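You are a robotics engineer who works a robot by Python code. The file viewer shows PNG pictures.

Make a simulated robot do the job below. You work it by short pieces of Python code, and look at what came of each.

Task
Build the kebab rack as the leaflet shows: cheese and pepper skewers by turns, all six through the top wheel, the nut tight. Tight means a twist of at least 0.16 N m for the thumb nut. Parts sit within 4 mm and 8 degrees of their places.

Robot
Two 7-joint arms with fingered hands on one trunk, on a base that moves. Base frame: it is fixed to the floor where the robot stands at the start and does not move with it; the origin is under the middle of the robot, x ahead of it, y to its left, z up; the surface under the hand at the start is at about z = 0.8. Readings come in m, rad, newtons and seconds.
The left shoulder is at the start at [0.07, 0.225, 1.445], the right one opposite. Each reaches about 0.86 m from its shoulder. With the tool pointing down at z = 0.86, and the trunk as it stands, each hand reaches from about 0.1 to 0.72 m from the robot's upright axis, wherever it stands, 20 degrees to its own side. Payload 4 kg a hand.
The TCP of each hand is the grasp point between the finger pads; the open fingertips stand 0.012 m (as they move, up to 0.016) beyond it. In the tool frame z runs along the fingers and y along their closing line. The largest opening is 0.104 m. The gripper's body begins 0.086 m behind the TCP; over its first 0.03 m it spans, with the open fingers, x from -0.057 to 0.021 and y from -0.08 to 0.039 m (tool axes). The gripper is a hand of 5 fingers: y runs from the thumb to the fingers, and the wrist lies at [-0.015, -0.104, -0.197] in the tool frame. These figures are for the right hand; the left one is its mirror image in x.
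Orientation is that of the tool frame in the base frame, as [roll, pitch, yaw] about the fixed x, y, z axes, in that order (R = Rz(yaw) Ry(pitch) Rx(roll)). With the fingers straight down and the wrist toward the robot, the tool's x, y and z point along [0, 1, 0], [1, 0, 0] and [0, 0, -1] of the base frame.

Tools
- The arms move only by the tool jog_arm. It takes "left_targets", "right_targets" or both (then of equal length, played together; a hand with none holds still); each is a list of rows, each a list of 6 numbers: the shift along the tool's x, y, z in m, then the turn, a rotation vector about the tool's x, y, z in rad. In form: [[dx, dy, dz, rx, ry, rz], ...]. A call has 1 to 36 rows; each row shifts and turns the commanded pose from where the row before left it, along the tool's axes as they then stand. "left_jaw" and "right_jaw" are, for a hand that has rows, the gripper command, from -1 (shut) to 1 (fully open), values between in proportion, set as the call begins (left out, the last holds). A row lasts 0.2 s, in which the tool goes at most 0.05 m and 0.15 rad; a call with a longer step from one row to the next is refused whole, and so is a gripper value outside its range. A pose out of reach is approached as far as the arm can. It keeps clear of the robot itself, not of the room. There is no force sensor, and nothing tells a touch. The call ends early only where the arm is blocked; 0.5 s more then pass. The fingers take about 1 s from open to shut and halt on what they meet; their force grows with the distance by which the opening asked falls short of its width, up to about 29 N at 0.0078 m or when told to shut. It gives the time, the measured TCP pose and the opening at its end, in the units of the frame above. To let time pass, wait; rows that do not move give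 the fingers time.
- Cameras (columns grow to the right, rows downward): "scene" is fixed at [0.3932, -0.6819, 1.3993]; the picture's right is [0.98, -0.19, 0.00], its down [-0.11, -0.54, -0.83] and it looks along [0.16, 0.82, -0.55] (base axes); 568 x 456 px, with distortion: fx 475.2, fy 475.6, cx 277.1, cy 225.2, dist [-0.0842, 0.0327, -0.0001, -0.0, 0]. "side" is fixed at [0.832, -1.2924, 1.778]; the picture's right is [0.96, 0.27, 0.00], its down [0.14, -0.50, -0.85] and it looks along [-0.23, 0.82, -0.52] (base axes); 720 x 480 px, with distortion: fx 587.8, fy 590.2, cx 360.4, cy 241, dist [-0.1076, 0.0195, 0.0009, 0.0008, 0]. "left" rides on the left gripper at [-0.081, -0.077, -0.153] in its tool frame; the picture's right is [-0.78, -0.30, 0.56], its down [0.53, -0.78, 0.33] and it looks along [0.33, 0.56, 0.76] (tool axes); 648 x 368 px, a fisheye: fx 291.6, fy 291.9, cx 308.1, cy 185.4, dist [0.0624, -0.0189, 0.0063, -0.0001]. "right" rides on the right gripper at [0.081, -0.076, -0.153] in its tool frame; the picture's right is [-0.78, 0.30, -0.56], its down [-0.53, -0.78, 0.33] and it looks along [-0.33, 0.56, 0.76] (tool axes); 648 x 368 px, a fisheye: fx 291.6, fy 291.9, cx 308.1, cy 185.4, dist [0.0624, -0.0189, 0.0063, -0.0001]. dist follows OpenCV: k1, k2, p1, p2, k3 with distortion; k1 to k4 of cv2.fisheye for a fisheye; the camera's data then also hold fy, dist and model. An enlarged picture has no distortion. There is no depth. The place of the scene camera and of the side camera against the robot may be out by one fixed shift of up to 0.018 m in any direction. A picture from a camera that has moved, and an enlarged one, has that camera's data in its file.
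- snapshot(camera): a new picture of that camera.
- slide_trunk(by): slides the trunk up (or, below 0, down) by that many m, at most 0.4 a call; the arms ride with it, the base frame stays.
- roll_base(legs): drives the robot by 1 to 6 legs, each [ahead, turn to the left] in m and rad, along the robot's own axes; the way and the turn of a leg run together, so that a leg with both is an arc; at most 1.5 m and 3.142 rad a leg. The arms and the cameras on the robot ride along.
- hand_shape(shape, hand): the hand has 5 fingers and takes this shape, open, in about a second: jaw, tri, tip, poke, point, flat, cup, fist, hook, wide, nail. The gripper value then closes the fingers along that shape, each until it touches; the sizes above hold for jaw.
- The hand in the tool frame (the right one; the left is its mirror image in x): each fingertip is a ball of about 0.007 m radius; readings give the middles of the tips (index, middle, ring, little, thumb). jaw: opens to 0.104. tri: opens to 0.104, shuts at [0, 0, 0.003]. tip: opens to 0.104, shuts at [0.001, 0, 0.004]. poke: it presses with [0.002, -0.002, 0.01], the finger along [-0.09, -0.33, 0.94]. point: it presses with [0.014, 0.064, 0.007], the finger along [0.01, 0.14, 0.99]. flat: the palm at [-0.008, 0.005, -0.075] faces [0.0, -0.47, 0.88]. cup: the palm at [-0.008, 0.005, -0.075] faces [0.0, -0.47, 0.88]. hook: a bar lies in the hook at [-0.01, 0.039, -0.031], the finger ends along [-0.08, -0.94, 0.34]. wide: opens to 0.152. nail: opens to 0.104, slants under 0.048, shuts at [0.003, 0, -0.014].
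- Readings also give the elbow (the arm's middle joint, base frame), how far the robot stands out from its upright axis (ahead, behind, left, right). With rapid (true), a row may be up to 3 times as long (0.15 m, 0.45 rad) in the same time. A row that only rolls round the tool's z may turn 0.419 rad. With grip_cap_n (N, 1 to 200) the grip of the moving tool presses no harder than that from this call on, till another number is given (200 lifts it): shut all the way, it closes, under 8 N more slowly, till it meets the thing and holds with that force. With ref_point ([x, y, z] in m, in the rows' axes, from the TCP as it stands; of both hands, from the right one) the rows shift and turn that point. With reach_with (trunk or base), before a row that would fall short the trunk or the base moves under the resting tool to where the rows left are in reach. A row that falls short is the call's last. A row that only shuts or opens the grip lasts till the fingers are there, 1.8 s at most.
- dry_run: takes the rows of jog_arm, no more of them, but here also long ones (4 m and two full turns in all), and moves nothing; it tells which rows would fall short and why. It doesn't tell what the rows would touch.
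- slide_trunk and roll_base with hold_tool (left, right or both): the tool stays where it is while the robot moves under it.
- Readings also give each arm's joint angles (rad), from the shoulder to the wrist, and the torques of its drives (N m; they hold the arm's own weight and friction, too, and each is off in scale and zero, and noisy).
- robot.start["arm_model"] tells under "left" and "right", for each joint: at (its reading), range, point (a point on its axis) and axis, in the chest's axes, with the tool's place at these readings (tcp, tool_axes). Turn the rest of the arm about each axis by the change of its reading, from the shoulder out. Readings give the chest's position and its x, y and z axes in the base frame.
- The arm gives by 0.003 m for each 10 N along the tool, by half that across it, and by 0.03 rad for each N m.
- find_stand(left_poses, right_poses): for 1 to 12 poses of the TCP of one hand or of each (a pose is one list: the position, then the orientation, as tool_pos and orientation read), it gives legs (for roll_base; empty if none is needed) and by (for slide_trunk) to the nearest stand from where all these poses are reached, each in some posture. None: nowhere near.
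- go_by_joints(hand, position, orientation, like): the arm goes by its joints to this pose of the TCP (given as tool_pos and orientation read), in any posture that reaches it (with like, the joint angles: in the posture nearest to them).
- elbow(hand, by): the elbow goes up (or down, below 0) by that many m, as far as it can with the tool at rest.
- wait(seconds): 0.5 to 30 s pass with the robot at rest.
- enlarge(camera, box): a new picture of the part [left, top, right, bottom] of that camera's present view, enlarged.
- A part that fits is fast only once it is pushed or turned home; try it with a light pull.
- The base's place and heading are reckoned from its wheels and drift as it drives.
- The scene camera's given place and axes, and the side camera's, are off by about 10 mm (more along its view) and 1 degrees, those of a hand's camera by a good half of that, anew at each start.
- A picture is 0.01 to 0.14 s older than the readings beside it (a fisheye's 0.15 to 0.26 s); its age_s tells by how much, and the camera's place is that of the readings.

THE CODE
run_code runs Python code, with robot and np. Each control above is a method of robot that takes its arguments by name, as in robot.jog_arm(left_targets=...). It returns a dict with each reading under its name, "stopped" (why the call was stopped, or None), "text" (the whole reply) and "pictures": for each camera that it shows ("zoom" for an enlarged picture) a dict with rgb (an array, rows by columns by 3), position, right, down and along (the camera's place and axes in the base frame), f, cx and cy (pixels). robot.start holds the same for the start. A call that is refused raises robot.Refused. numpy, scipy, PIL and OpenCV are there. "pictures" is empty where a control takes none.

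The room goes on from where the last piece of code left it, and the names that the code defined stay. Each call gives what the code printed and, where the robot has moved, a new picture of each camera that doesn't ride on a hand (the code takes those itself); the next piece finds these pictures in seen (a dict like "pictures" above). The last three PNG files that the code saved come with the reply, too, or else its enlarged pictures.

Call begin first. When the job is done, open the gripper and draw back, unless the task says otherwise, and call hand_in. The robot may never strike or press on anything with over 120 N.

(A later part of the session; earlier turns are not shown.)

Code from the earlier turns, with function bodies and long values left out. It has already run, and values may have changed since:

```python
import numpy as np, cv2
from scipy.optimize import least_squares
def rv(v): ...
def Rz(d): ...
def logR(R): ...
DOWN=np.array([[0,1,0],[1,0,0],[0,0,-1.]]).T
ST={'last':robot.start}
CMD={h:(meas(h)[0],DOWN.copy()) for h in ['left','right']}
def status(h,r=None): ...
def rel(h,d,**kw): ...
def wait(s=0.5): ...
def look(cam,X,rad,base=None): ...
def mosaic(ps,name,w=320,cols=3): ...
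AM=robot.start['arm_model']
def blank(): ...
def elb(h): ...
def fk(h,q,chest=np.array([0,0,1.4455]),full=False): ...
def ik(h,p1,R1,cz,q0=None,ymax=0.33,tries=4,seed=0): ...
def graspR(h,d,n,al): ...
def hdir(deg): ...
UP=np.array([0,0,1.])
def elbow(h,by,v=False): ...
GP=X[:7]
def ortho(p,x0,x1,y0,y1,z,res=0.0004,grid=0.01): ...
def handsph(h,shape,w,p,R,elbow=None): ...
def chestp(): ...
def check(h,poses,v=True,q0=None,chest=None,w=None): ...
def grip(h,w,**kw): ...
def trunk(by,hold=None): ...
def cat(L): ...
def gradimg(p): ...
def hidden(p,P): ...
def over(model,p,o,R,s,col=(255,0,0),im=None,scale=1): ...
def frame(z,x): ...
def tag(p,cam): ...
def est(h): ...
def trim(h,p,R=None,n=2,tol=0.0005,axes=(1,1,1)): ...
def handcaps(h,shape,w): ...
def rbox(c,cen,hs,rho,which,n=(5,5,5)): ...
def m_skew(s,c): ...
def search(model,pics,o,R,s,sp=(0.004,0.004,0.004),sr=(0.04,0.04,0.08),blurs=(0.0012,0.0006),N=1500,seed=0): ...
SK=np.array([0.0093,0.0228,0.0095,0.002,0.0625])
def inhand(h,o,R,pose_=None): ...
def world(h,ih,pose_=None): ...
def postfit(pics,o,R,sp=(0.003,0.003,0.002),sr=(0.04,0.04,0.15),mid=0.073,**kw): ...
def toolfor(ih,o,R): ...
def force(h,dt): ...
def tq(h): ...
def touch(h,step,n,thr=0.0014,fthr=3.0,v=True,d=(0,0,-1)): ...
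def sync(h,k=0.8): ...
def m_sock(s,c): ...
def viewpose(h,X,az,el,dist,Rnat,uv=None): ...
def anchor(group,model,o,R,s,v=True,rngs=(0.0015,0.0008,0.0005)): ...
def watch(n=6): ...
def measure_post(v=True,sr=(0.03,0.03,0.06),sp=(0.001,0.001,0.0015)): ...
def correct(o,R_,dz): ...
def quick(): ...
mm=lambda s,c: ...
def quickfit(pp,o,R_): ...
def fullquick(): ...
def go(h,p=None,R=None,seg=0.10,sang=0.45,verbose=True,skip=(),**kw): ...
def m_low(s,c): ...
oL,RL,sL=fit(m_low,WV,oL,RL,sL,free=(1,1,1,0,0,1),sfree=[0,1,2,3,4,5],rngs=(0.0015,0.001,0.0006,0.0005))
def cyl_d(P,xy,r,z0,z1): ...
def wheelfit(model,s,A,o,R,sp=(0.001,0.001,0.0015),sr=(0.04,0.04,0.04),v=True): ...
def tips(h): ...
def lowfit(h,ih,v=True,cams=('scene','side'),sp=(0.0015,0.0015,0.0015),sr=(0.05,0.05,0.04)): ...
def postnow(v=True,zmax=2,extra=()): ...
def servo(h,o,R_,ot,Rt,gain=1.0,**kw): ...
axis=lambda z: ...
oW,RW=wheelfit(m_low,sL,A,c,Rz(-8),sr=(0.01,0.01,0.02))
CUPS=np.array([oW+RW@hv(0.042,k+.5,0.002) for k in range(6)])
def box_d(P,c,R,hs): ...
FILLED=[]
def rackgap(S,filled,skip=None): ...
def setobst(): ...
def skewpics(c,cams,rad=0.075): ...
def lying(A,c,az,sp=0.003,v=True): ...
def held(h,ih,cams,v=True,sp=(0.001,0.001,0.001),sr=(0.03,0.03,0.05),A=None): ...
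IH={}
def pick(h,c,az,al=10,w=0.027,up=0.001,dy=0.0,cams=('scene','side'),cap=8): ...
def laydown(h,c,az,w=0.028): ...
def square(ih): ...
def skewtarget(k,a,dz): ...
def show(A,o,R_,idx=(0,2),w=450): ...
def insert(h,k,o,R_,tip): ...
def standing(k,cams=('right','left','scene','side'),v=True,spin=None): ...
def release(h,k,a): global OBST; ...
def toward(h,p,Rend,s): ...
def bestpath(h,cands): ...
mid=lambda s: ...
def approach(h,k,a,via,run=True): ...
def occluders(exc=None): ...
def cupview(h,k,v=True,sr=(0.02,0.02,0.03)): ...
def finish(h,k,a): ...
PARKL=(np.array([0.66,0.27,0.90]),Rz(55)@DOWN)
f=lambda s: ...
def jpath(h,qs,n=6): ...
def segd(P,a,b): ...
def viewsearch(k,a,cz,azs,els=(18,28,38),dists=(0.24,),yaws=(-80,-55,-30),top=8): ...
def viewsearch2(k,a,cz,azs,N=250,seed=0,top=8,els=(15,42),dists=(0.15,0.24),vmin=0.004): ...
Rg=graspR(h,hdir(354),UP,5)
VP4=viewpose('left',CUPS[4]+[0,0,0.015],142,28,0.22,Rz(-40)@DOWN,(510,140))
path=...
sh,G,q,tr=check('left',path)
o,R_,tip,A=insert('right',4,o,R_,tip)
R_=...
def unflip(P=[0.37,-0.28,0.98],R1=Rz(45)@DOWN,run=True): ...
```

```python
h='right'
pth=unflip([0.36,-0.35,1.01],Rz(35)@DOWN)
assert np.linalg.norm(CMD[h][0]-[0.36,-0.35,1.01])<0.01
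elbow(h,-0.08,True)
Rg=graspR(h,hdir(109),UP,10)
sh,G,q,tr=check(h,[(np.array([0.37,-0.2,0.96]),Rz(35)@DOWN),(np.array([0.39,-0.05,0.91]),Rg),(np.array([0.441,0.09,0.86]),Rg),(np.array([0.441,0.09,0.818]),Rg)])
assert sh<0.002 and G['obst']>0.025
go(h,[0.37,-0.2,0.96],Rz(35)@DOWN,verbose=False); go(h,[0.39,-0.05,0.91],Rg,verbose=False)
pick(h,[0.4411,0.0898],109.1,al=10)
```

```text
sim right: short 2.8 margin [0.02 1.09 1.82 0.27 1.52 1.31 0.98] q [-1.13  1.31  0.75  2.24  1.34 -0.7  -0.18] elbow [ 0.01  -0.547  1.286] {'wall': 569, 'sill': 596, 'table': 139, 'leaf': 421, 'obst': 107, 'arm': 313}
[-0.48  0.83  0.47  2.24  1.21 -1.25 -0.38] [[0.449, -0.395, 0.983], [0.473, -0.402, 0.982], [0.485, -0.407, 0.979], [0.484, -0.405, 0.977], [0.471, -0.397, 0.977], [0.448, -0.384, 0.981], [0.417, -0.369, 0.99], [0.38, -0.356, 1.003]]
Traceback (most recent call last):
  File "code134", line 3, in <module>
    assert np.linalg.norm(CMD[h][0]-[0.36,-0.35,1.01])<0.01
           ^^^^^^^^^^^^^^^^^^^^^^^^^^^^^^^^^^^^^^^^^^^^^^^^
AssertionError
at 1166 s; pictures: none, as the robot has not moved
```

```python
h='right'; C=[]
for P,yw in [([0.36,-0.32,1.0],45),([0.36,-0.35,1.01],50),([0.37,-0.33,1.03],45),([0.38,-0.33,1.03],40),([0.39,-0.32,1.04],40)]:
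    ok,q1,e,m=ik('right',np.array(P),Rz(yw)@DOWN,chestp()[2],q0=[0.3,1.4,-0.8,2.2,1.2,-0.6,0.0],tries=1)
    pth=jpath('right',[q1]); print(P,yw); check(h,pth); C.append(pth)
blank()
```

```text
[0.36, -0.32, 1.0] 45
sim right: short 0.1 margin [0.62 0.89 0.29 0.28 1.43 1.42 0.98] q [ 1.71  1.68 -2.2   2.23  1.43 -0.57 -0.29] elbow [ 0.052 -0.555  1.316] {'wall': 569, 'sill': 596, 'table': 143, 'leaf': 334, 'obst': 51, 'arm': 313}
[0.36, -0.35, 1.01] 50
sim right: short 260.1 margin [0.02 0.79 0.02 0.37 1.2  1.27 0.98] q [ 2.02  1.78 -2.39  2.15  1.66 -0.74 -0.63] elbow [ 0.028 -0.551  1.294] {'wall': 569, 'sill': 596, 'table': 142, 'leaf': 332, 'obst': 74, 'arm': 313}
[0.37, -0.33, 1.03] 45
sim right: short 0.1 margin [0.63 0.82 0.05 0.29 1.34 1.27 0.98] q [ 2.04  1.74 -2.37  2.22  1.52 -0.74 -0.36] elbow [ 0.038 -0.553  1.298] {'wall': 569, 'sill': 596, 'table': 144, 'leaf': 334, 'obst': 70, 'arm': 313}
[0.38, -0.33, 1.03] 40
sim right: short 0.1 margin [0.63 0.89 0.54 0.29 1.41 1.38 0.98] q [ 1.55  1.68 -1.94  2.23  1.45 -0.63 -0.18] elbow [ 0.053 -0.555  1.324] {'wall': 569, 'sill': 596, 'table': 145, 'leaf': 334, 'obst': 70, 'arm': 313}
[0.39, -0.32, 1.04] 40
sim right: short 0.0 margin [0.63 0.93 0.74 0.28 1.43 1.36 0.98] q [ 1.4   1.64 -1.75  2.23  1.44 -0.65 -0.12] elbow [ 0.067 -0.556  1.327] {'wall': 569, 'sill': 596, 'table': 145, 'leaf': 333, 'obst': 72, 'arm': 313}
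at 1166 s; pictures: a.png
```

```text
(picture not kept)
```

```python
h='right'; pth=C[-1]
for p,R_ in pth[1::2]+[pth[-1]]: go(h,p,R_,verbose=False)
print(status(h),elb(h))
elbow(h,-0.1,True)
Rg=graspR(h,hdir(109),UP,10)
sh,G,q,tr=check(h,[(np.array([0.375,-0.2,0.98]),Rz(35)@DOWN),(np.array([0.39,-0.05,0.92]),Rg),(np.array([0.441,0.09,0.86]),Rg),(np.array([0.441,0.09,0.818]),Rg)])
assert sh<0.002 and G['obst']>0.025
go(h,[0.375,-0.2,0.98],Rz(35)@DOWN,verbose=False); go(h,[0.39,-0.05,0.92],Rg,verbose=False)
pick(h,[0.4411,0.0898],109.1,al=10)
```

```text
right t=1173.3 p=[ 0.3907 -0.3197  1.0387] err_mm=[ 0.7  0.3 -1.3] rot_deg=[-0.37 -0.19  0.35] w=0.0246 q=[ 1.07  1.64 -1.43  2.24  1.43 -0.63 -0.11] elbow [0.0701, -0.5559, 1.3335] out [0.702, 0.27, 0.371, 0.623]
right t=1175.7 p=[ 0.3908 -0.3205  1.0385] err_mm=[ 0.8 -0.5 -1.5] rot_deg=[-0.37 -0.19  0.35] w=0.0246 q=[ 2.17  1.68 -2.47  2.24  1.4  -0.73 -0.13] elbow [0.0583, -0.5534, 1.303] out [0.702, 0.27, 0.371, 0.625] None
sim right: short 0.3 margin [0.8  0.38 0.02 0.14 1.51 0.57 1.34] q [ 1.07 -0.03 -2.04  1.43  0.36 -1.23  1.6 ] elbow [ 0.354 -0.199  1.162] {'wall': 227, 'sill': 211, 'table': 5, 'leaf': 241, 'obst': 48, 'arm': 79}
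right t=1183.1 p=[0.4405 0.0905 0.8569] err_mm=[-0.6  0.7 -2.8] rot_deg=[-0.23 -0.29 -0.03] w=0.0261 q=[ 1.06  0.03 -1.92  1.54  0.34 -1.33  1.51] elbow [0.3568, -0.215, 1.1619] out [0.702, 0.27, 0.371, 0.308]
fit ['50/98:0.05', '58/98:0.13', '81/98:0.13']
skewer [0.4412 0.0893 0.8141] 109.1
trim right left over mm [0.9 0.7 0.3]
down [-0.8 -0.7 -0.3] F [ 0.8  2.3 -0.8]
[  8.   14.5   4.   -9.2  15.3   4.4   0.4 -15.5   2.6]
[  8.   14.5   4.   -9.2  15.3   4.4   0.4 -15.5   2.6]
fit ['45/98:0.06', '55/98:0.18', '44/98:0.12']
held at [0.4409 0.0896 0.8339] in hand [0.4 0.4 4.2] axis [ 0.985  0.027 -0.17 ] face [-0.17   0.01  -0.985]
at 1193 s; pictures: scene, side, a.png
```

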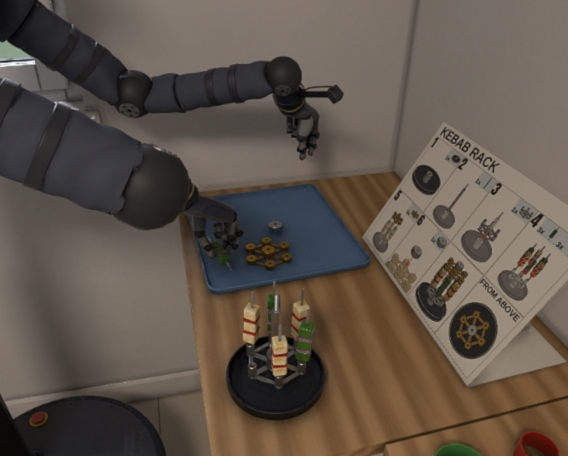

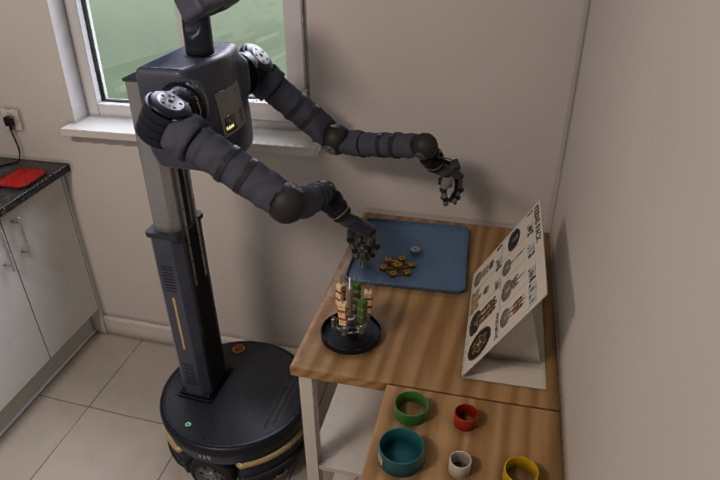

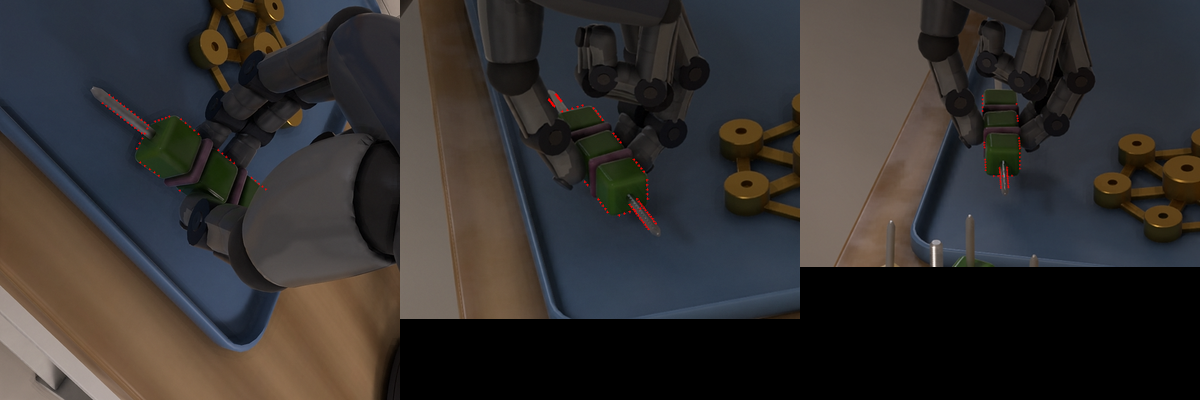

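```python
h='right'; k=3; a=204.5
IH[h]=square(IH[h])
p,R_=toolfor(IH[h],*skewtarget(k,a,-0.022)); print(a,p.round(3),[rackgap(handsph(h,'tri',w,p,R_),FILLED) for w in (0.016,0.025)])
rel(h,[-0.005,-0.005,0.04],step=0.01,verbose=False); elbow(h,-0.1,True)
for via in ([([0.39,-0.03,0.93],0.2),([0.36,-0.15,0.94],0.6),([0.36,-0.25,0.945],0.9)],
            [([0.40,-0.03,0.93],0.5),([0.37,-0.15,0.94],0.9),([0.37,-0.25,0.945],1)]):
    approach(h,k,a,via,run=False)
V3=viewsearch2(3,a,chestp()[2],(100,135),N=120,top=6,dists=(0.19,0.24))
blank()
```

```text
204.5 [ 0.454 -0.234  0.903] [{'post': 28.9, 'cups': 25.6, 'dish': 39.6, 's2': 11.8, 's0': 65.3, 's1': 45.5, 's5': 43.8, 's4': 10.5}, {'post': 30.6, 'cups': 27.2, 'dish': 39.6, 's2': 9.5, 's0': 65.7, 's1': 44.3, 's5': 42.4, 's4': 8.3}]
right t=1195.9 p=[0.4353 0.0852 0.8801] err_mm=[0.5 0.1 2. ] rot_deg=[-0.18 -0.04  0.11] w=0.0150 q=[ 0.7   0.1  -1.46  1.64  0.05 -1.47  1.09] elbow [0.2832, -0.2411, 1.0785] out [0.701, 0.27, 0.371, 0.308] None
sim right: short 15.4 margin [0.55 0.5  1.11 0.24 1.26 0.5  0.02] q [-0.39  0.38 -0.37  1.75 -1.6  -0.67  2.98] elbow [-0.032 -0.34   1.038] {'wall': 233, 'sill': 212, 'table': 64, 'leaf': 290, 'obst': 11, 'arm': 59}
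sim right: short 17.1 margin [0.55 0.5  1.11 0.4  1.26 0.51 0.02] q [-0.39  0.38 -0.37  1.75 -1.6  -0.67  2.98] elbow [-0.032 -0.34   1.038] {'wall': 233, 'sill': 212, 'table': 64, 'leaf': 290, 'obst': 11, 'arm': 59}
right True [-0.43  0.35 -0.32  1.84  1.61  0.63  0.13]
az 126 el 38 d 0.20 yaw -21 uv [531. 257.] vis 12 [ 0.534 -0.119  0.91 ] [ 0.33  0.14 -1.06  1.44 -0.98 -0.54  1.77] 0.54 {'wall': 93, 'sill': 47, 'table': 91, 'leaf': 236, 'obst': 38, 'arm': 83}
az 130 el 22 d 0.20 yaw -26 uv [514. 135.] vis 19 [ 0.507 -0.097  0.859] [ 0.25  0.17 -1.06  1.41 -1.08 -0.52  1.77] 0.57 {'wall': 82, 'sill': 37, 'table': 41, 'leaf': 230, 'obst': 42, 'arm': 80}
az 131 el 37 d 0.22 yaw 14 uv [548. 222.] vis 10 [ 0.462 -0.07   0.868] [ 0.12  0.14 -1.02  1.64 -0.78 -0.96  1.83] 0.54 {'wall': 90, 'sill': 47, 'table': 53, 'leaf': 269, 'obst': 72, 'arm': 76}
az 118 el 27 d 0.19 yaw -93 uv [551. 134.] vis 12 [ 0.557 -0.141  0.967] [ 0.51  0.21 -1.15  1.43 -1.31 -0.25  1.45] 0.61 {'wall': 74, 'sill': 33, 'table': 135, 'leaf': 256, 'obst': 34, 'arm': 105}
az 130 el 26 d 0.24 yaw 16 uv [481. 223.] vis 19 [ 0.46  -0.102  0.858] [-0.01  0.09 -0.82  1.48 -1.17 -0.38  2.19] 0.49 {'wall': 104, 'sill': 62, 'table': 44, 'leaf': 264, 'obst': 43, 'arm': 106}
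az 132 el 41 d 0.19 yaw 1 uv [557. 254.] vis 7 [ 0.505 -0.088  0.884] [ 0.26  0.1  -1.11  1.5  -0.89 -0.97  1.84] 0.50 {'wall': 107, 'sill': 62, 'table': 68, 'leaf': 245, 'obst': 61, 'arm': 62}
at 1196 s; pictures: scene, side, a.png
```

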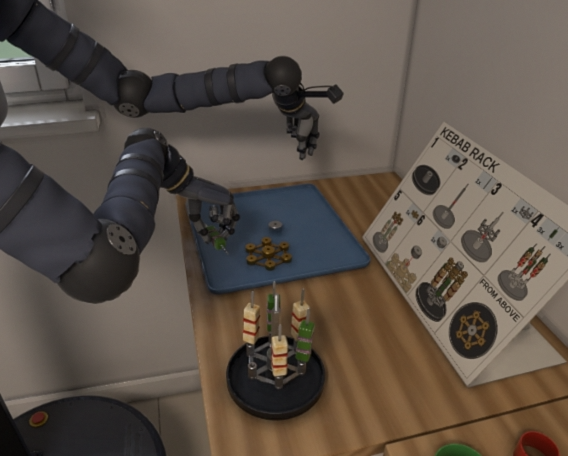

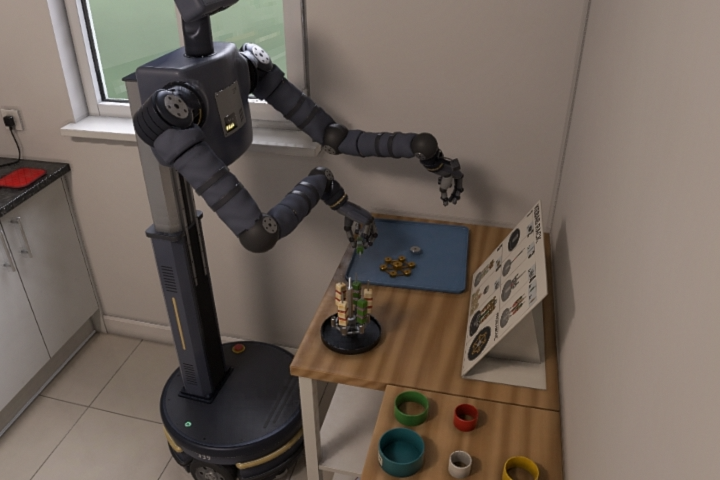

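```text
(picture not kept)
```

```python
h='right'; k=3; a=204.5
pF,RF=toolfor(IH[h],*skewtarget(k,a,0.008)); R0=CMD[h][1]
def mk(az2,P2):
    R2=Rz(az2-a)@RF; f=lambda s:R0@rv(s*logR(R0.T@R2))
    return [(np.array([0.39,-0.03,0.93]),f(0.25)),(np.array([0.355,-0.17,0.94]),f(0.65)),(np.array(P2),R2),(pF+0.075*hdir(a)+[0,0,0.012],RF)]
for az2,P2 in [(240,[0.39,-0.31,0.945]),(250,[0.40,-0.32,0.945]),(235,[0.38,-0.28,0.945]),(250,[0.39,-0.29,0.945])]:
    pth=mk(az2,P2); check(h,pth[:3]); check(h,pth+[(pF,RF),(pF-[0,0,0.03],RF)]); print()
blank()
```

```text
sim right: short 46.1 margin [0.64 0.54 1.11 0.23 0.98 0.54 0.02] q [ 0.06  1.36 -1.19  1.76 -1.88 -0.9   2.98] elbow [ 0.082 -0.544  1.245] {'wall': 244, 'sill': 221, 'table': 71, 'leaf': 290, 'obst': 57, 'arm': 72}
sim right: short 46.1 margin [0.61 0.54 1.11 0.23 0.98 0.54 0.02] q [-0.39  0.39 -0.38  1.75 -1.6  -0.68  2.98] elbow [-0.031 -0.342  1.038] {'wall': 244, 'sill': 221, 'table': 62, 'leaf': 290, 'obst': 11, 'arm': 72}

sim right: short 0.0 margin [0.52 0.54 1.11 0.25 1.84 0.54 0.32] q [-0.51  0.6   0.2   1.61 -0.67  0.73  2.6 ] elbow [-0.045 -0.415  1.086] {'wall': 245, 'sill': 221, 'table': 71, 'leaf': 290, 'obst': 54, 'arm': 72}
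sim right: short 0.0 margin [0.49 0.04 1.11 0.25 1.84 0.54 0.32] q [-0.4  -0.37  0.34  1.74 -0.88  0.27  2.09] elbow [-0.035 -0.113  1.037] {'wall': 245, 'sill': 221, 'table': 59, 'leaf': 290, 'obst': 10, 'arm': 72}

sim right: short 40.3 margin [0.68 0.54 1.11 0.23 1.11 0.54 0.02] q [-0.18  1.28 -0.97  1.86 -1.75 -0.89  2.98] elbow [ 0.06  -0.536  1.219] {'wall': 244, 'sill': 221, 'table': 71, 'leaf': 290, 'obst': 59, 'arm': 72}
sim right: short 40.3 margin [0.58 0.54 1.11 0.23 1.11 0.54 0.02] q [-0.39  0.39 -0.38  1.75 -1.6  -0.68  2.98] elbow [-0.031 -0.342  1.038] {'wall': 244, 'sill': 221, 'table': 62, 'leaf': 290, 'obst': 11, 'arm': 72}

sim right: short 0.0 margin [0.51 0.54 1.11 0.25 1.84 0.54 0.32] q [-0.55  0.56  0.17  1.69 -0.7   0.67  2.6 ] elbow [-0.059 -0.404  1.084] {'wall': 245, 'sill': 221, 'table': 71, 'leaf': 290, 'obst': 54, 'arm': 72}
sim right: short 0.0 margin [0.48 0.03 1.11 0.25 1.84 0.54 0.32] q [-0.4  -0.37  0.34  1.74 -0.88  0.27  2.1 ] elbow [-0.034 -0.113  1.038] {'wall': 245, 'sill': 221, 'table': 59, 'leaf': 290, 'obst': 10, 'arm': 72}
at 1196 s; pictures: a.png
```

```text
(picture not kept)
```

```python
h='right'
pS=pF+0.085*hdir(a)+[0,0,0.012]
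ok,q2,e,m=ik(h,pS,RF,chestp()[2],q0=[-0.43,0.35,-0.32,1.84,1.61,0.63,0.13],tries=1); print(ok,q2.round(2),e.round(2),pS.round(3))
for P1,s in [([0.36,-0.08,0.95],0.3),([0.34,-0.12,0.95],0.4),([0.34,-0.15,0.96],0.5)]:
    R1=R0@rv(s*logR(R0.T@RF)); first=[(np.array(P1),R1)]; sh,G,q1,tr=check(h,first)
    pth=[]; m=int(np.abs(q2-q1).max()/0.12)
    for s_ in np.linspace(0,1,m+1)[1:]: pth.append(fk(h,q1+s_*(q2-q1),chestp())[:2])
    print(np.array([p for p,R in pth])[::3].round(3).tolist()); check(h,first+pth); check(h,first+pth+[(pF,RF),(pF-[0,0,0.03],RF)]); print()
blank()
```

```text
True [-0.45  0.84 -0.71  2.    1.74  1.13  0.34] [-0.02 -0.46  1.12] [ 0.377 -0.269  0.945]
sim right: short 0.0 margin [1.53 0.54 1.11 0.15 2.44 0.52 1.34] q [ 0.38  0.78 -1.4   2.36 -0.42 -1.37  1.66] elbow [ 0.165 -0.443  1.101] {'wall': 243, 'sill': 219, 'table': 71, 'leaf': 291, 'obst': 100, 'arm': 71}
[[0.338, -0.062, 0.931], [0.273, -0.01, 0.91], [0.234, 0.028, 0.934], [0.244, 0.037, 0.98], [0.296, 0.001, 1.012], [0.358, -0.088, 1.006], [0.383, -0.22, 0.964]]
sim right: short 0.0 margin [0.43 0.27 1.05 0.15 2.44 0.52 1.19] q [-0.71 -0.13  0.19  2.   -0.04  0.17  1.51] elbow [-0.128 -0.186  1.069] {'wall': 243, 'sill': 219, 'table': 71, 'leaf': 291, 'obst': 57, 'arm': 71}
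sim right: short 0.0 margin [0.43 0.18 1.05 0.15 2.44 0.52 1.19] q [-0.44 -0.22  0.18  1.74 -0.1   0.18  1.43] elbow [-0.051 -0.158  1.03 ] {'wall': 243, 'sill': 219, 'table': 59, 'leaf': 291, 'obst': 10, 'arm': 71}

sim right: short 0.0 margin [1.38 0.54 1.11 0.12 2.18 0.53 1.03] q [ 0.23  0.95 -1.4   2.39 -0.68 -1.26  1.97] elbow [ 0.12  -0.482  1.129] {'wall': 243, 'sill': 219, 'table': 70, 'leaf': 291, 'obst': 95, 'arm': 72}
[[0.319, -0.102, 0.927], [0.252, -0.05, 0.897], [0.211, -0.007, 0.918], [0.221, 0.012, 0.965], [0.277, -0.015, 1.004], [0.346, -0.095, 1.005], [0.38, -0.222, 0.965]]
sim right: short 0.0 margin [0.43 0.23 1.01 0.12 2.18 0.53 0.9 ] q [-0.7  -0.17  0.22  2.   -0.28  0.18  1.74] elbow [-0.126 -0.174  1.069] {'wall': 243, 'sill': 219, 'table': 70, 'leaf': 291, 'obst': 63, 'arm': 72}
sim right: short 0.0 margin [0.43 0.15 1.01 0.12 2.18 0.53 0.9 ] q [-0.44 -0.25  0.22  1.74 -0.35  0.19  1.65] elbow [-0.048 -0.146  1.032] {'wall': 243, 'sill': 219, 'table': 59, 'leaf': 291, 'obst': 10, 'arm': 72}

sim right: short 0.0 margin [1.28 0.54 1.11 0.13 2.   0.53 0.73] q [ 0.12  1.05 -1.36  2.39 -0.86 -1.21  2.27] elbow [ 0.096 -0.502  1.152] {'wall': 243, 'sill': 220, 'table': 70, 'leaf': 290, 'obst': 86, 'arm': 72}
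[[0.321, -0.134, 0.933], [0.256, -0.085, 0.891], [0.21, -0.038, 0.901], [0.209, -0.01, 0.945], [0.254, -0.019, 0.99], [0.323, -0.078, 1.007], [0.374, -0.183, 0.982]]
sim right: short 0.0 margin [0.42 0.21 1.03 0.13 2.   0.53 0.69] q [-0.69 -0.19  0.24  2.   -0.43  0.19  1.87] elbow [-0.123 -0.167  1.068] {'wall': 243, 'sill': 220, 'table': 70, 'leaf': 290, 'obst': 65, 'arm': 72}
sim right: short 0.0 margin [0.42 0.12 1.03 0.13 2.   0.53 0.69] q [-0.43 -0.28  0.25  1.74 -0.49  0.2   1.77] elbow [-0.046 -0.139  1.033] {'wall': 243, 'sill': 220, 'table': 59, 'leaf': 290, 'obst': 10, 'arm': 72}
at 1196 s; pictures: a.png
```

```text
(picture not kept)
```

```python
def family(h,p1,R1,cz,q0,ys):
    lo,hi=np.array(AM[h]['range']).T; chest=np.array([0,0,cz]); out=[]; s=np.array(q0,float)
    for y in ys:
        def res(q):
            p,R,pts,_=fk(h,q,chest,True); return np.r_[(p-p1)*100,logR(R@R1.T)*30,(pts[3][1]-y)*20]
        o=least_squares(res,s,max_nfev=60); s=o.x; e=fk(h,s,chest,True)[2][3]; out.append(s)
        print('  ',cz,s.round(2),e.round(2),round(o.cost,4))
    return out
for cz in (1.15,1.2,1.26,1.33):
    family('right',pF,RF,cz,[-0.39,0.38,-0.37,1.75,-1.6,-0.67,2.98],(-0.22,-0.28,-0.34,-0.42,-0.5))
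blank()
```

```text
1.15 [-0.47 -0.01 -0.01  2.44 -0.45 -0.56  1.84] [-0.06 -0.22  0.85] 0.0
   1.15 [-0.46  0.17 -0.1   2.44 -0.63 -0.67  2.14] [-0.06 -0.28  0.85] 0.0
   1.15 [-0.43  0.37 -0.2   2.44 -0.75 -0.8   2.38] [-0.04 -0.34  0.86] 0.0
   1.15 [-0.33  0.65 -0.38  2.44 -0.83 -1.03  2.65] [ 0.   -0.42  0.89] 0.0
   1.15 [ 0.09  1.03 -0.91  2.44 -0.82 -1.39  3.01] [ 0.1  -0.5   0.97] 0.0
   1.2 [-0.52 -0.01 -0.01  2.3  -0.63 -0.4   2.04] [-0.08 -0.22  0.9 ] 0.0
   1.2 [-0.5   0.17 -0.11  2.3  -0.85 -0.54  2.37] [-0.07 -0.28  0.91] 0.0
   1.2 [-0.47  0.37 -0.22  2.3  -0.95 -0.7   2.6 ] [-0.05 -0.34  0.92] 0.0
   1.2 [-0.36  0.66 -0.44  2.3  -0.99 -0.97  2.84] [-0.01 -0.42  0.94] 0.0
   1.2 [ 0.23  1.04 -1.18  2.3  -0.91 -1.43  3.19] [ 0.12 -0.5   1.02] 0.0
   1.26 [-0.53 -0.02 -0.01  2.11 -1.05 -0.26  2.49] [-0.08 -0.22  0.96] 0.0
   1.26 [-0.51  0.17 -0.13  2.11 -1.19 -0.44  2.75] [-0.07 -0.28  0.97] 0.0
   1.26 [-0.47  0.37 -0.27  2.11 -1.21 -0.64  2.9 ] [-0.05 -0.34  0.98] 0.0
   1.26 [-0.33  0.66 -0.54  2.11 -1.16 -0.95  3.07] [-0.   -0.42  1.  ] 0.0
   1.26 [ 0.48  0.99 -1.57  2.11 -0.93 -1.53  3.41] [ 0.16 -0.49  1.09] 0.018
   1.33 [-0.49 -0.02 -0.    1.86 -1.91 -0.24  3.38] [-0.07 -0.22  1.03] 0.0
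   1.33 [-0.48  0.18 -0.16  1.86 -1.65 -0.44  3.25] [-0.06 -0.28  1.03] 0.0
   1.33 [-0.42  0.38 -0.34  1.86 -1.5  -0.65  3.25] [-0.04 -0.34  1.04] 0.0
   1.33 [-0.22  0.67 -0.72  1.86 -1.3  -1.01  3.33] [ 0.03 -0.42  1.07] 0.0
   1.33 [ 0.4   0.89 -1.57  1.87 -1.01 -1.48  3.55] [ 0.16 -0.47  1.12] 0.2117
at 1196 s; pictures: a.png
```

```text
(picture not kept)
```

```python
h='right'
elbow(h,-0.06,True)
R2=Rz(245-a)@RF; R0=CMD[h][1]; f=lambda s:R0@rv(s*logR(R0.T@R2))
pth=[(np.array([0.38,-0.05,0.93]),f(0.3)),(np.array([0.35,-0.2,0.94]),f(0.7)),(np.array([0.395,-0.325,0.945]),R2)]
sh,G,q,tr=check(h,pth)
assert sh<0.002 and q[5]>0.1 and G['obst']>0.04
for p,R_ in pth: go(h,p,R_,step=0.02,ang=0.1)
blank()
```

```text
right t=1197.0 p=[0.4349 0.0856 0.8799] err_mm=[0.1 0.5 1.8] rot_deg=[-0.18 -0.04  0.11] w=0.0153 q=[ 0.31 -0.03 -1.03  1.64 -0.28 -1.42  0.65] elbow [0.1798, -0.1982, 1.0184] out [0.701, 0.27, 0.372, 0.308] None
sim right: short 0.0 margin [0.46 0.4  1.55 0.23 2.36 0.59 1.29] q [-0.56  1.04 -0.25  1.67  0.5   0.62  1.71] elbow [-0.006 -0.506  1.173] {'wall': 245, 'sill': 221, 'table': 69, 'leaf': 290, 'obst': 55, 'arm': 73}
right t=1199.6 p=[ 0.3799 -0.0538  0.9331] err_mm=[-0.1 -3.8  3.1] rot_deg=[ 0.17 -0.25  0.02] w=0.0153 q=[-0.08  0.49 -0.71  2.26 -0.05 -1.1   0.88] elbow [0.0615, -0.3703, 1.0307] out [0.702, 0.27, 0.371, 0.446]
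right t=1202.3 p=[ 0.3538 -0.2002  0.9419] err_mm=[ 3.8 -0.2  1.9] rot_deg=[-0.17 -0.06  0.22] w=0.0148 q=[-0.68  0.9  -0.16  2.13  0.33 -0.03  1.27] elbow [-0.045, -0.4805, 1.1578] out [0.702, 0.27, 0.371, 0.562]
right t=1204.8 p=[ 0.3982 -0.3264  0.9476] err_mm=[ 3.2 -1.4  2.6] rot_deg=[-0.44 -0.02 -0.03] w=0.0148 q=[-0.56  1.06 -0.26  1.68  0.54  0.61  1.69] elbow [0.0006, -0.5077, 1.178] out [0.702, 0.27, 0.371, 0.583]
at 1205 s; pictures: scene, side, a.png
```

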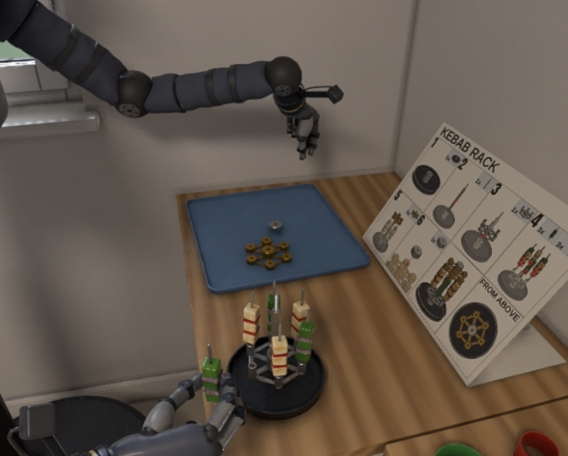

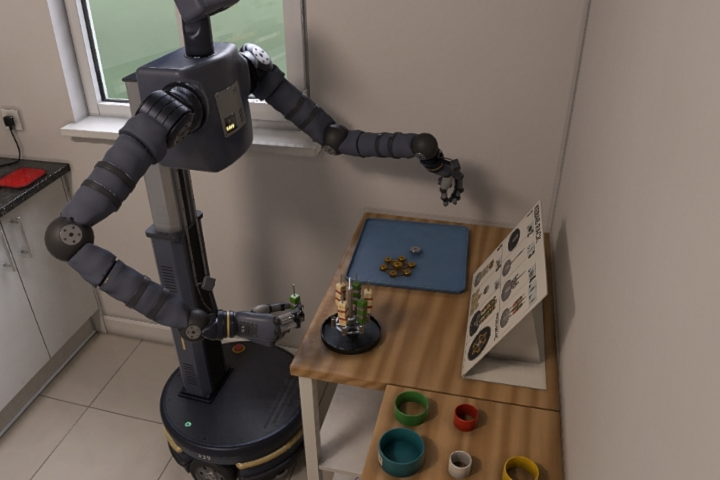

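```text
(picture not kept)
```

```python
h='right'; P0=CMD[h][0].copy(); pS=pF+0.075*hdir(a)+[0,0,0.012]
for s in (0.25,0.5,0.75,1.0):
    go(h,P0+(pS-P0)*s,Rz((245-a)*(1-s))@RF,step=0.02,ang=0.08)
    if ST['last']['right_elbow'][1]>-0.44: elbow(h,0.03,True)
print(check(h,[(pF,RF),(pF-[0,0,0.03],RF)])[0]); blank()
```

```text
right t=1205.9 p=[ 0.3939 -0.31    0.9478] err_mm=[1.1 0.  2.9] rot_deg=[-0.15 -0.42  0.26] w=0.0134 q=[-0.66  0.84 -0.11  1.8   0.62  0.46  1.48] elbow [-0.0511, -0.4671, 1.1441] out [0.702, 0.27, 0.371, 0.546]
right t=1207.0 p=[ 0.392  -0.294   0.9476] err_mm=[1.4 1.  2.7] rot_deg=[-0.14 -0.27  0.12] w=0.0134 q=[-0.7   0.56  0.01  1.9   0.64  0.3   1.28] elbow [-0.0968, -0.3952, 1.1033] out [0.702, 0.27, 0.372, 0.47]
right t=1208.1 p=[ 0.3925 -0.2944  0.9473] err_mm=[1.9 0.6 2.4] rot_deg=[-0.14 -0.27  0.12] w=0.0134 q=[-0.69  0.75 -0.15  1.9   1.1   0.46  0.93] elbow [-0.0701, -0.4465, 1.1283] out [0.702, 0.27, 0.371, 0.525] None
right t=1209.0 p=[ 0.3895 -0.2793  0.9472] err_mm=[1.1 0.8 2.4] rot_deg=[-0.16 -0.13  0.04] w=0.0134 q=[-0.71  0.44 -0.06  1.97  1.18  0.36  0.63] elbow [-0.1107, -0.366, 1.0896] out [0.702, 0.27, 0.372, 0.432]
right t=1210.2 p=[ 0.3894 -0.2809  0.949 ] err_mm=[ 1.  -0.8  4.2] rot_deg=[-0.27 -0.16  0.05] w=0.0147 q=[-0.66  0.7  -0.27  1.97  1.48  0.63  0.49] elbow [-0.0715, -0.433, 1.1146] out [0.702, 0.27, 0.371, 0.512] None
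right t=1211.2 p=[ 0.3879 -0.2646  0.948 ] err_mm=[1.7 0.5 3.3] rot_deg=[-0.21 -0.06  0.31] w=0.0148 q=[-0.65  0.5  -0.29  2.    1.56  0.71  0.26] elbow [-0.091, -0.3766, 1.0856] out [0.702, 0.27, 0.371, 0.452]
right t=1212.5 p=[ 0.3877 -0.2649  0.9479] err_mm=[1.5 0.2 3.2] rot_deg=[-0.21 -0.06  0.42] w=0.0165 q=[-0.43  0.83 -0.69  2.    1.76  1.1   0.3 ] elbow [-0.013, -0.4584, 1.1112] out [0.702, 0.27, 0.371, 0.54] None
sim right: short 0.0 margin [0.75 1.03 1.83 0.53 1.02 0.92 2.72] q [-0.21  0.63 -0.74  1.75  1.77  1.    0.28] elbow [ 0.027 -0.409  1.057] {'wall': 569, 'sill': 546, 'table': 59, 'leaf': 305, 'obst': 9, 'arm': 313}
1.257449665330203e-07
at 1213 s; pictures: scene, side, a.png
```

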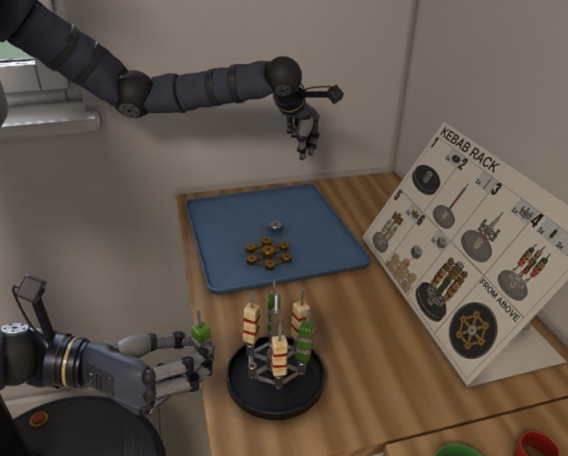

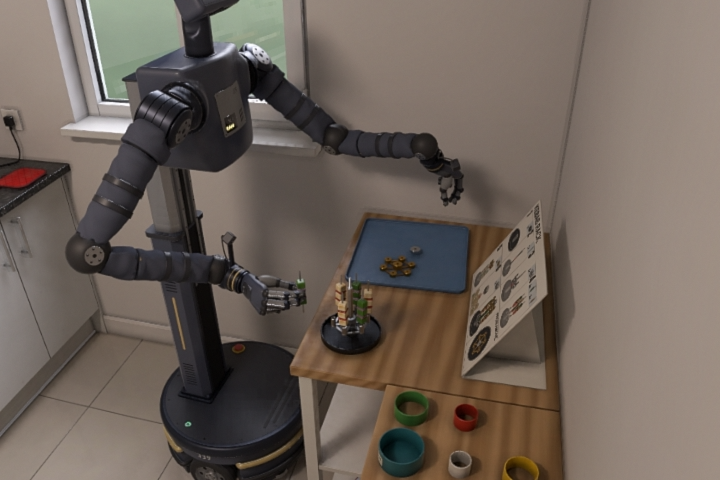

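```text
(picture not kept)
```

```python
VP3=viewpose('left',CUPS[3]+[0,0,0.015],122,27,0.21,Rz(-42)@DOWN,(485,170)); print(VP3[0])
path=[(np.array([0.64,0.12,0.94]),Rz(20)@DOWN),(np.array([0.61,-0.02,0.92]),Rz(-30)@DOWN),(VP3[0]+[0.02,0.04,0.005],VP3[1]),VP3]
sh,G,q,tr=check('left',path); assert G['obst']>0.02 and G['table']>0.03
for p,R_ in path: go('left',p,R_,seg=0.05,sang=0.3,verbose=False)
print(status('left'),elb('left')); wait()
h='right'; sync(h)
o,R_,ih,A=held(h,IH[h],('right','scene','side')); IH[h]=square(ih); print((ih[0]*1000).round(1),ih[1][:,2].round(3))
pF,RF=toolfor(IH[h],*skewtarget(3,a,0.008))
go(h,pF+0.03*hdir(a)+[0,0,0.004],RF,step=0.01,verbose=False); wait(); sync(h)
go(h,pF,RF,step=0.006,skip=('obst',)); wait()
o,R_,tip,A=cupview('right',3)
mosaic([over(m_low,A[i],oW,RW,sL,col=(0,255,0),im=over(m_skew,A[i],o,R_,SK)) for i in (0,2,3)],'a.png',450,3)
```

```text
[ 0.5233 -0.1248  0.8922]
sim left: short 0.0 margin [1.38 0.49 1.69 1.02 2.41 0.41 1.77] q [ 0.23  0.09 -0.8   1.41  0.15 -0.16  0.26] elbow [0.159 0.241 1.011] {'wall': 56, 'sill': 18, 'table': 73, 'leaf': 145, 'obst': 24, 'arm': 140}
left t=1224.4 p=[ 0.5241 -0.124   0.8937] err_mm=[0.8 0.8 1.5] rot_deg=[-0.    0.3  -0.14] w=0.0126 q=[ 0.17  0.02 -0.67  1.41  0.58 -0.2  -0.29] elbow [0.1404, 0.2212, 1.0049] out [0.559, 0.27, 0.308, 0.54]
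fit ['47/98:0.07', '41/98:0.10', '71/98:0.05']
[0.9 0.1 4.5] [ 0.984  0.028 -0.176]
right t=1228.2 p=[ 0.4543 -0.2334  0.9333] err_mm=[0.1 1.  1. ] rot_deg=[-0.48 -0.25  0.35] w=0.0152 q=[-0.22  0.67 -0.72  1.86  1.83  1.01  0.18] elbow [0.0254, -0.4213, 1.0659] out [0.56, 0.27, 0.308, 0.501]
fit ['69/98:0.10', '41/98:0.05', '40/98:0.14', '71/98:0.07', '50/98:0.07']
tip-cup mm [1.7 0.  8.4] lean deg [-0.5  0.7] anchor [ 0.1 -0.2  0.4]
at 1229 s; pictures: scene, side, a.png
```

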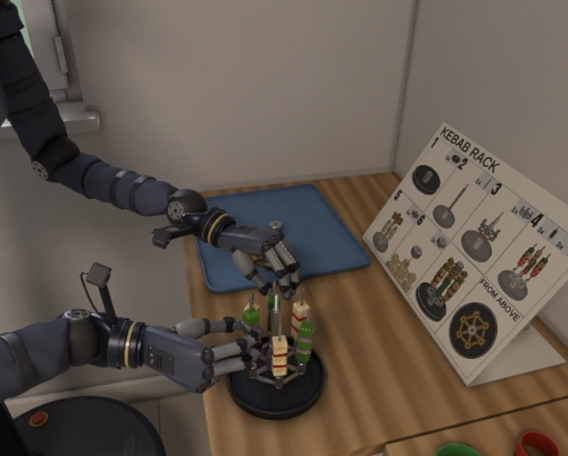

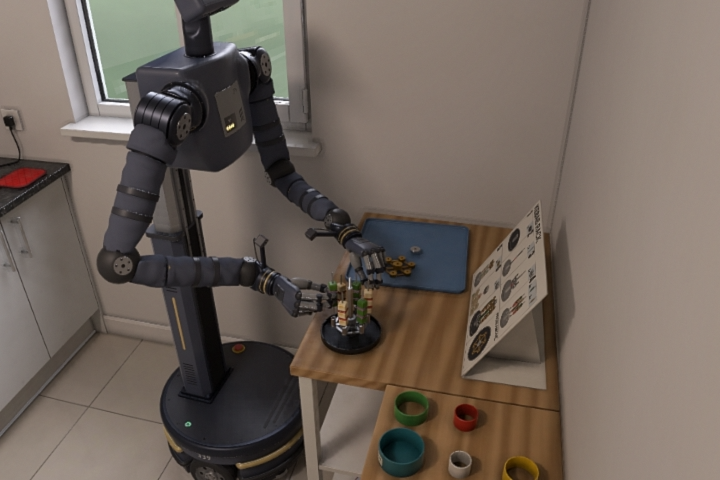

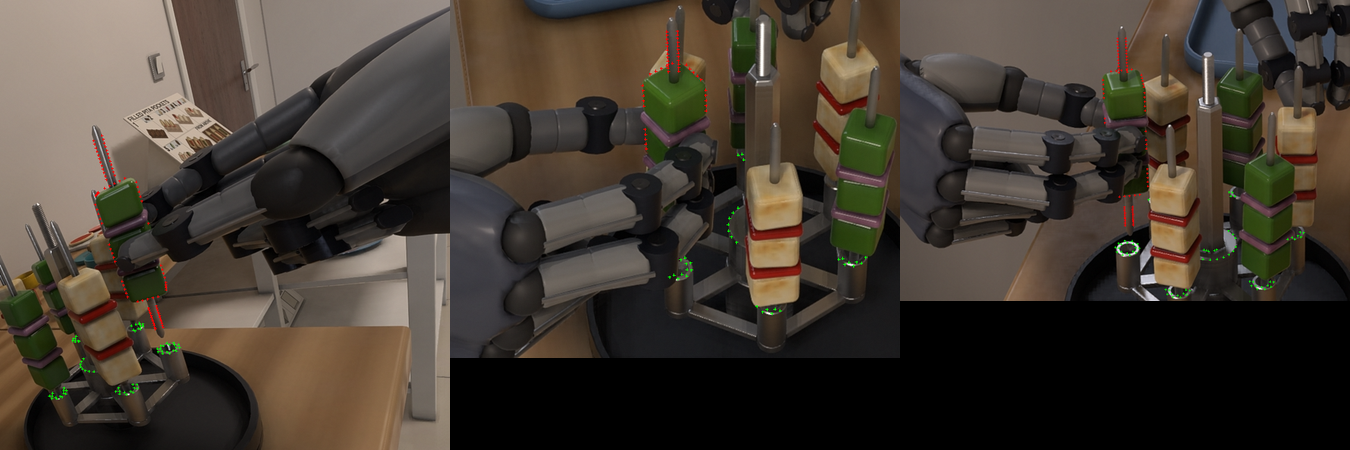

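```python
o,R_,tip,A=insert('right',3,o,R_,tip)
if tip[2]-CUPS[3][2]<-0.0185: release('right',3,204.5); print(FILLED,status('right'),elb('right'))
```

```text
tip-cup mm [ 2.2 -1.1  2.6] lean deg [-2.   0.8] anchor [-0.  -0.2  0.3]
tip-cup mm [-1.2  1.3  2.8] lean deg [ 0.6 -1.1] anchor [ 0.  -0.2  0.3]
tip-cup mm [1.1 0.4 3.9] lean deg [-0.1  0.1] anchor [ 0.  -0.2  0.3]
tip-cup mm [-0.2 -0.3  2.4] lean deg [-0.  -0.1] anchor [-0.  -0.3  0.3]
F [2.  0.9 0.1]
tip-cup mm [ 0.6 -0.6 -7.2] lean deg [-0.8  0.6] anchor [ 0.  -0.2  0.3]
p [ 0.4543 -0.2354  0.9112] lag -0.6 F [-2.3 -0.9 -0.7] M [ 0.01 -0.23  0.33]
p [ 0.4533 -0.2344  0.9092] lag -0.6 F [ 0.3 -0.3 -1.1] M [-0.02 -0.2   0.2 ]
p [ 0.4548 -0.2349  0.907 ] lag -0.9 F [ 0.1  0.  -1.2] M [-0.01 -0.22  0.06]
p [ 0.4543 -0.2335  0.9057] lag -0.1 F [-1.5 -0.3 -0. ] M [ 0.02 -0.    0.18]
p [ 0.4527 -0.2348  0.9035] lag -0.4 F [-2.3 -0.1 -0.3] M [ 0.01 -0.1   0.16]
p [ 0.4537 -0.2343  0.9025] lag 0.6 F [-0.8  0.5  0.7] M [ 0.01 -0.16 -0.01]
p [ 0.4528 -0.2357  0.9017] lag 1.9 F [-1.2 -0.   3.6] M [-0.05  0.07  0.15]
True
fit ['30/98:0.42', '19/98:0.07', '19/98:0.33', '52/98:0.11', '46/98:0.11']
tip-cup mm [  1.   -0.3 -22. ] lean deg [-0.4 -0.8] anchor [-0.3 -0.5  0.2]
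fit ['53/98:0.11', '44/98:0.23', '47/98:0.20', '55/98:0.09']
skewer 3: foot [ -0.1   1.  -21.4] top [ -1.6  -3.7 103.5] spin 3.6
[2, 0, 1, 5, 4, 3] right t=1249.4 p=[ 0.3534 -0.2795  0.9271] err_mm=[-0.2  1.1 -0.4] rot_deg=[-0.36 -0.31  0.45] w=0.0232 q=[-0.51  0.87 -0.7   1.97  1.71  1.13  0.4 ] elbow [-0.0252, -0.4684, 1.1292] out [0.559, 0.27, 0.308, 0.549]
at 1249 s; pictures: scene, side, a.png
```

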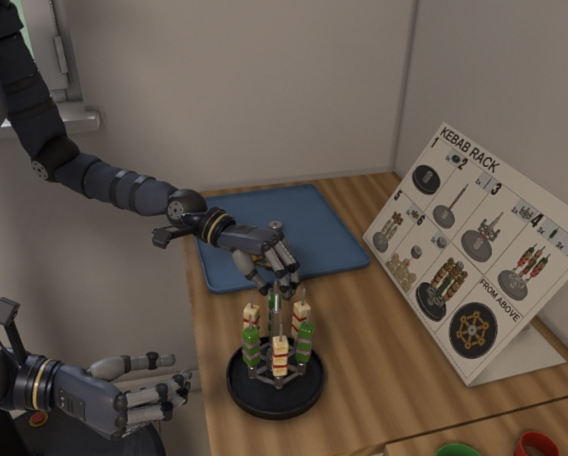

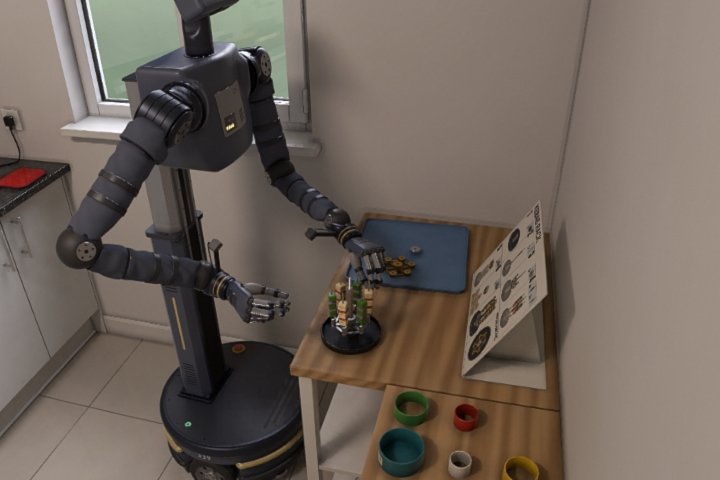

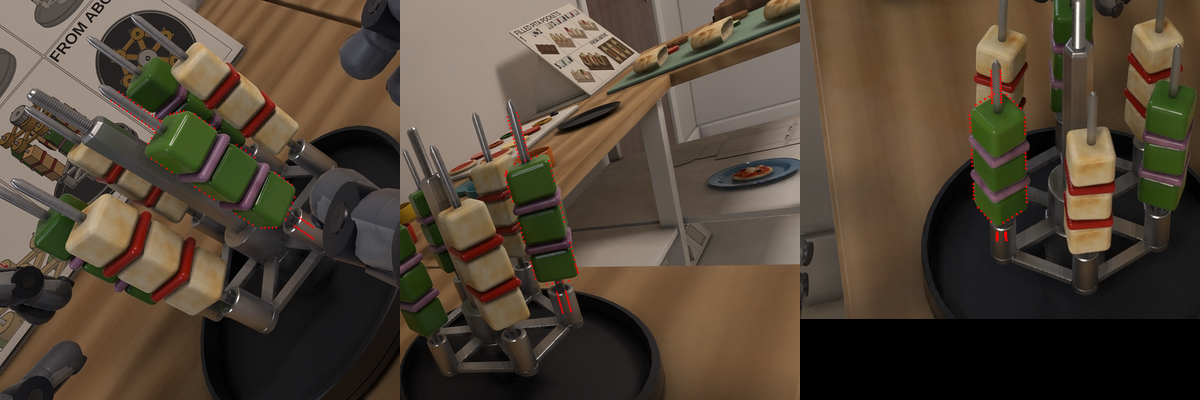

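```python
for p,R_ in path[::-1][1:3]: go('left',p,R_,seg=0.05,sang=0.3,verbose=False)
G0=np.array([0.5445,0.1023,0.812])
go('left',[0.56,0.08,0.87],Rz(0)@DOWN,seg=0.04,sang=0.25); wait()
grip('left',0.05); wait()
a1=look('left',G0,0.07); a2=look('scene',G0,0.07); a3=look('side',G0,0.075)
mosaic([a1,a2],'a.png',700,2)
ortho(a1,0.485,0.605,0.042,0.162,0.815,res=0.00015).save('b.png')
print(GP)
```

```text
left t=1257.6 p=[0.5628 0.0815 0.8717] err_mm=[2.8 1.5 1.7] rot_deg=[-0.17  0.09 -0.16] w=0.0126 q=[ 0.39  0.21 -0.67  1.56  0.   -1.23  0.7 ] elbow [0.2072, 0.2793, 1.0354] out [0.615, 0.27, 0.354, 0.549]
[[0.5445 0.1023 0.82  ]
 [0.5826 0.12   0.8151]
 [0.5788 0.0781 0.8151]
 [0.5407 0.0604 0.815 ]
 [0.5063 0.0846 0.815 ]
 [0.5101 0.1265 0.815 ]
 [0.5482 0.1442 0.8151]]
at 1260 s; pictures: scene, side, a.png, b.png
```

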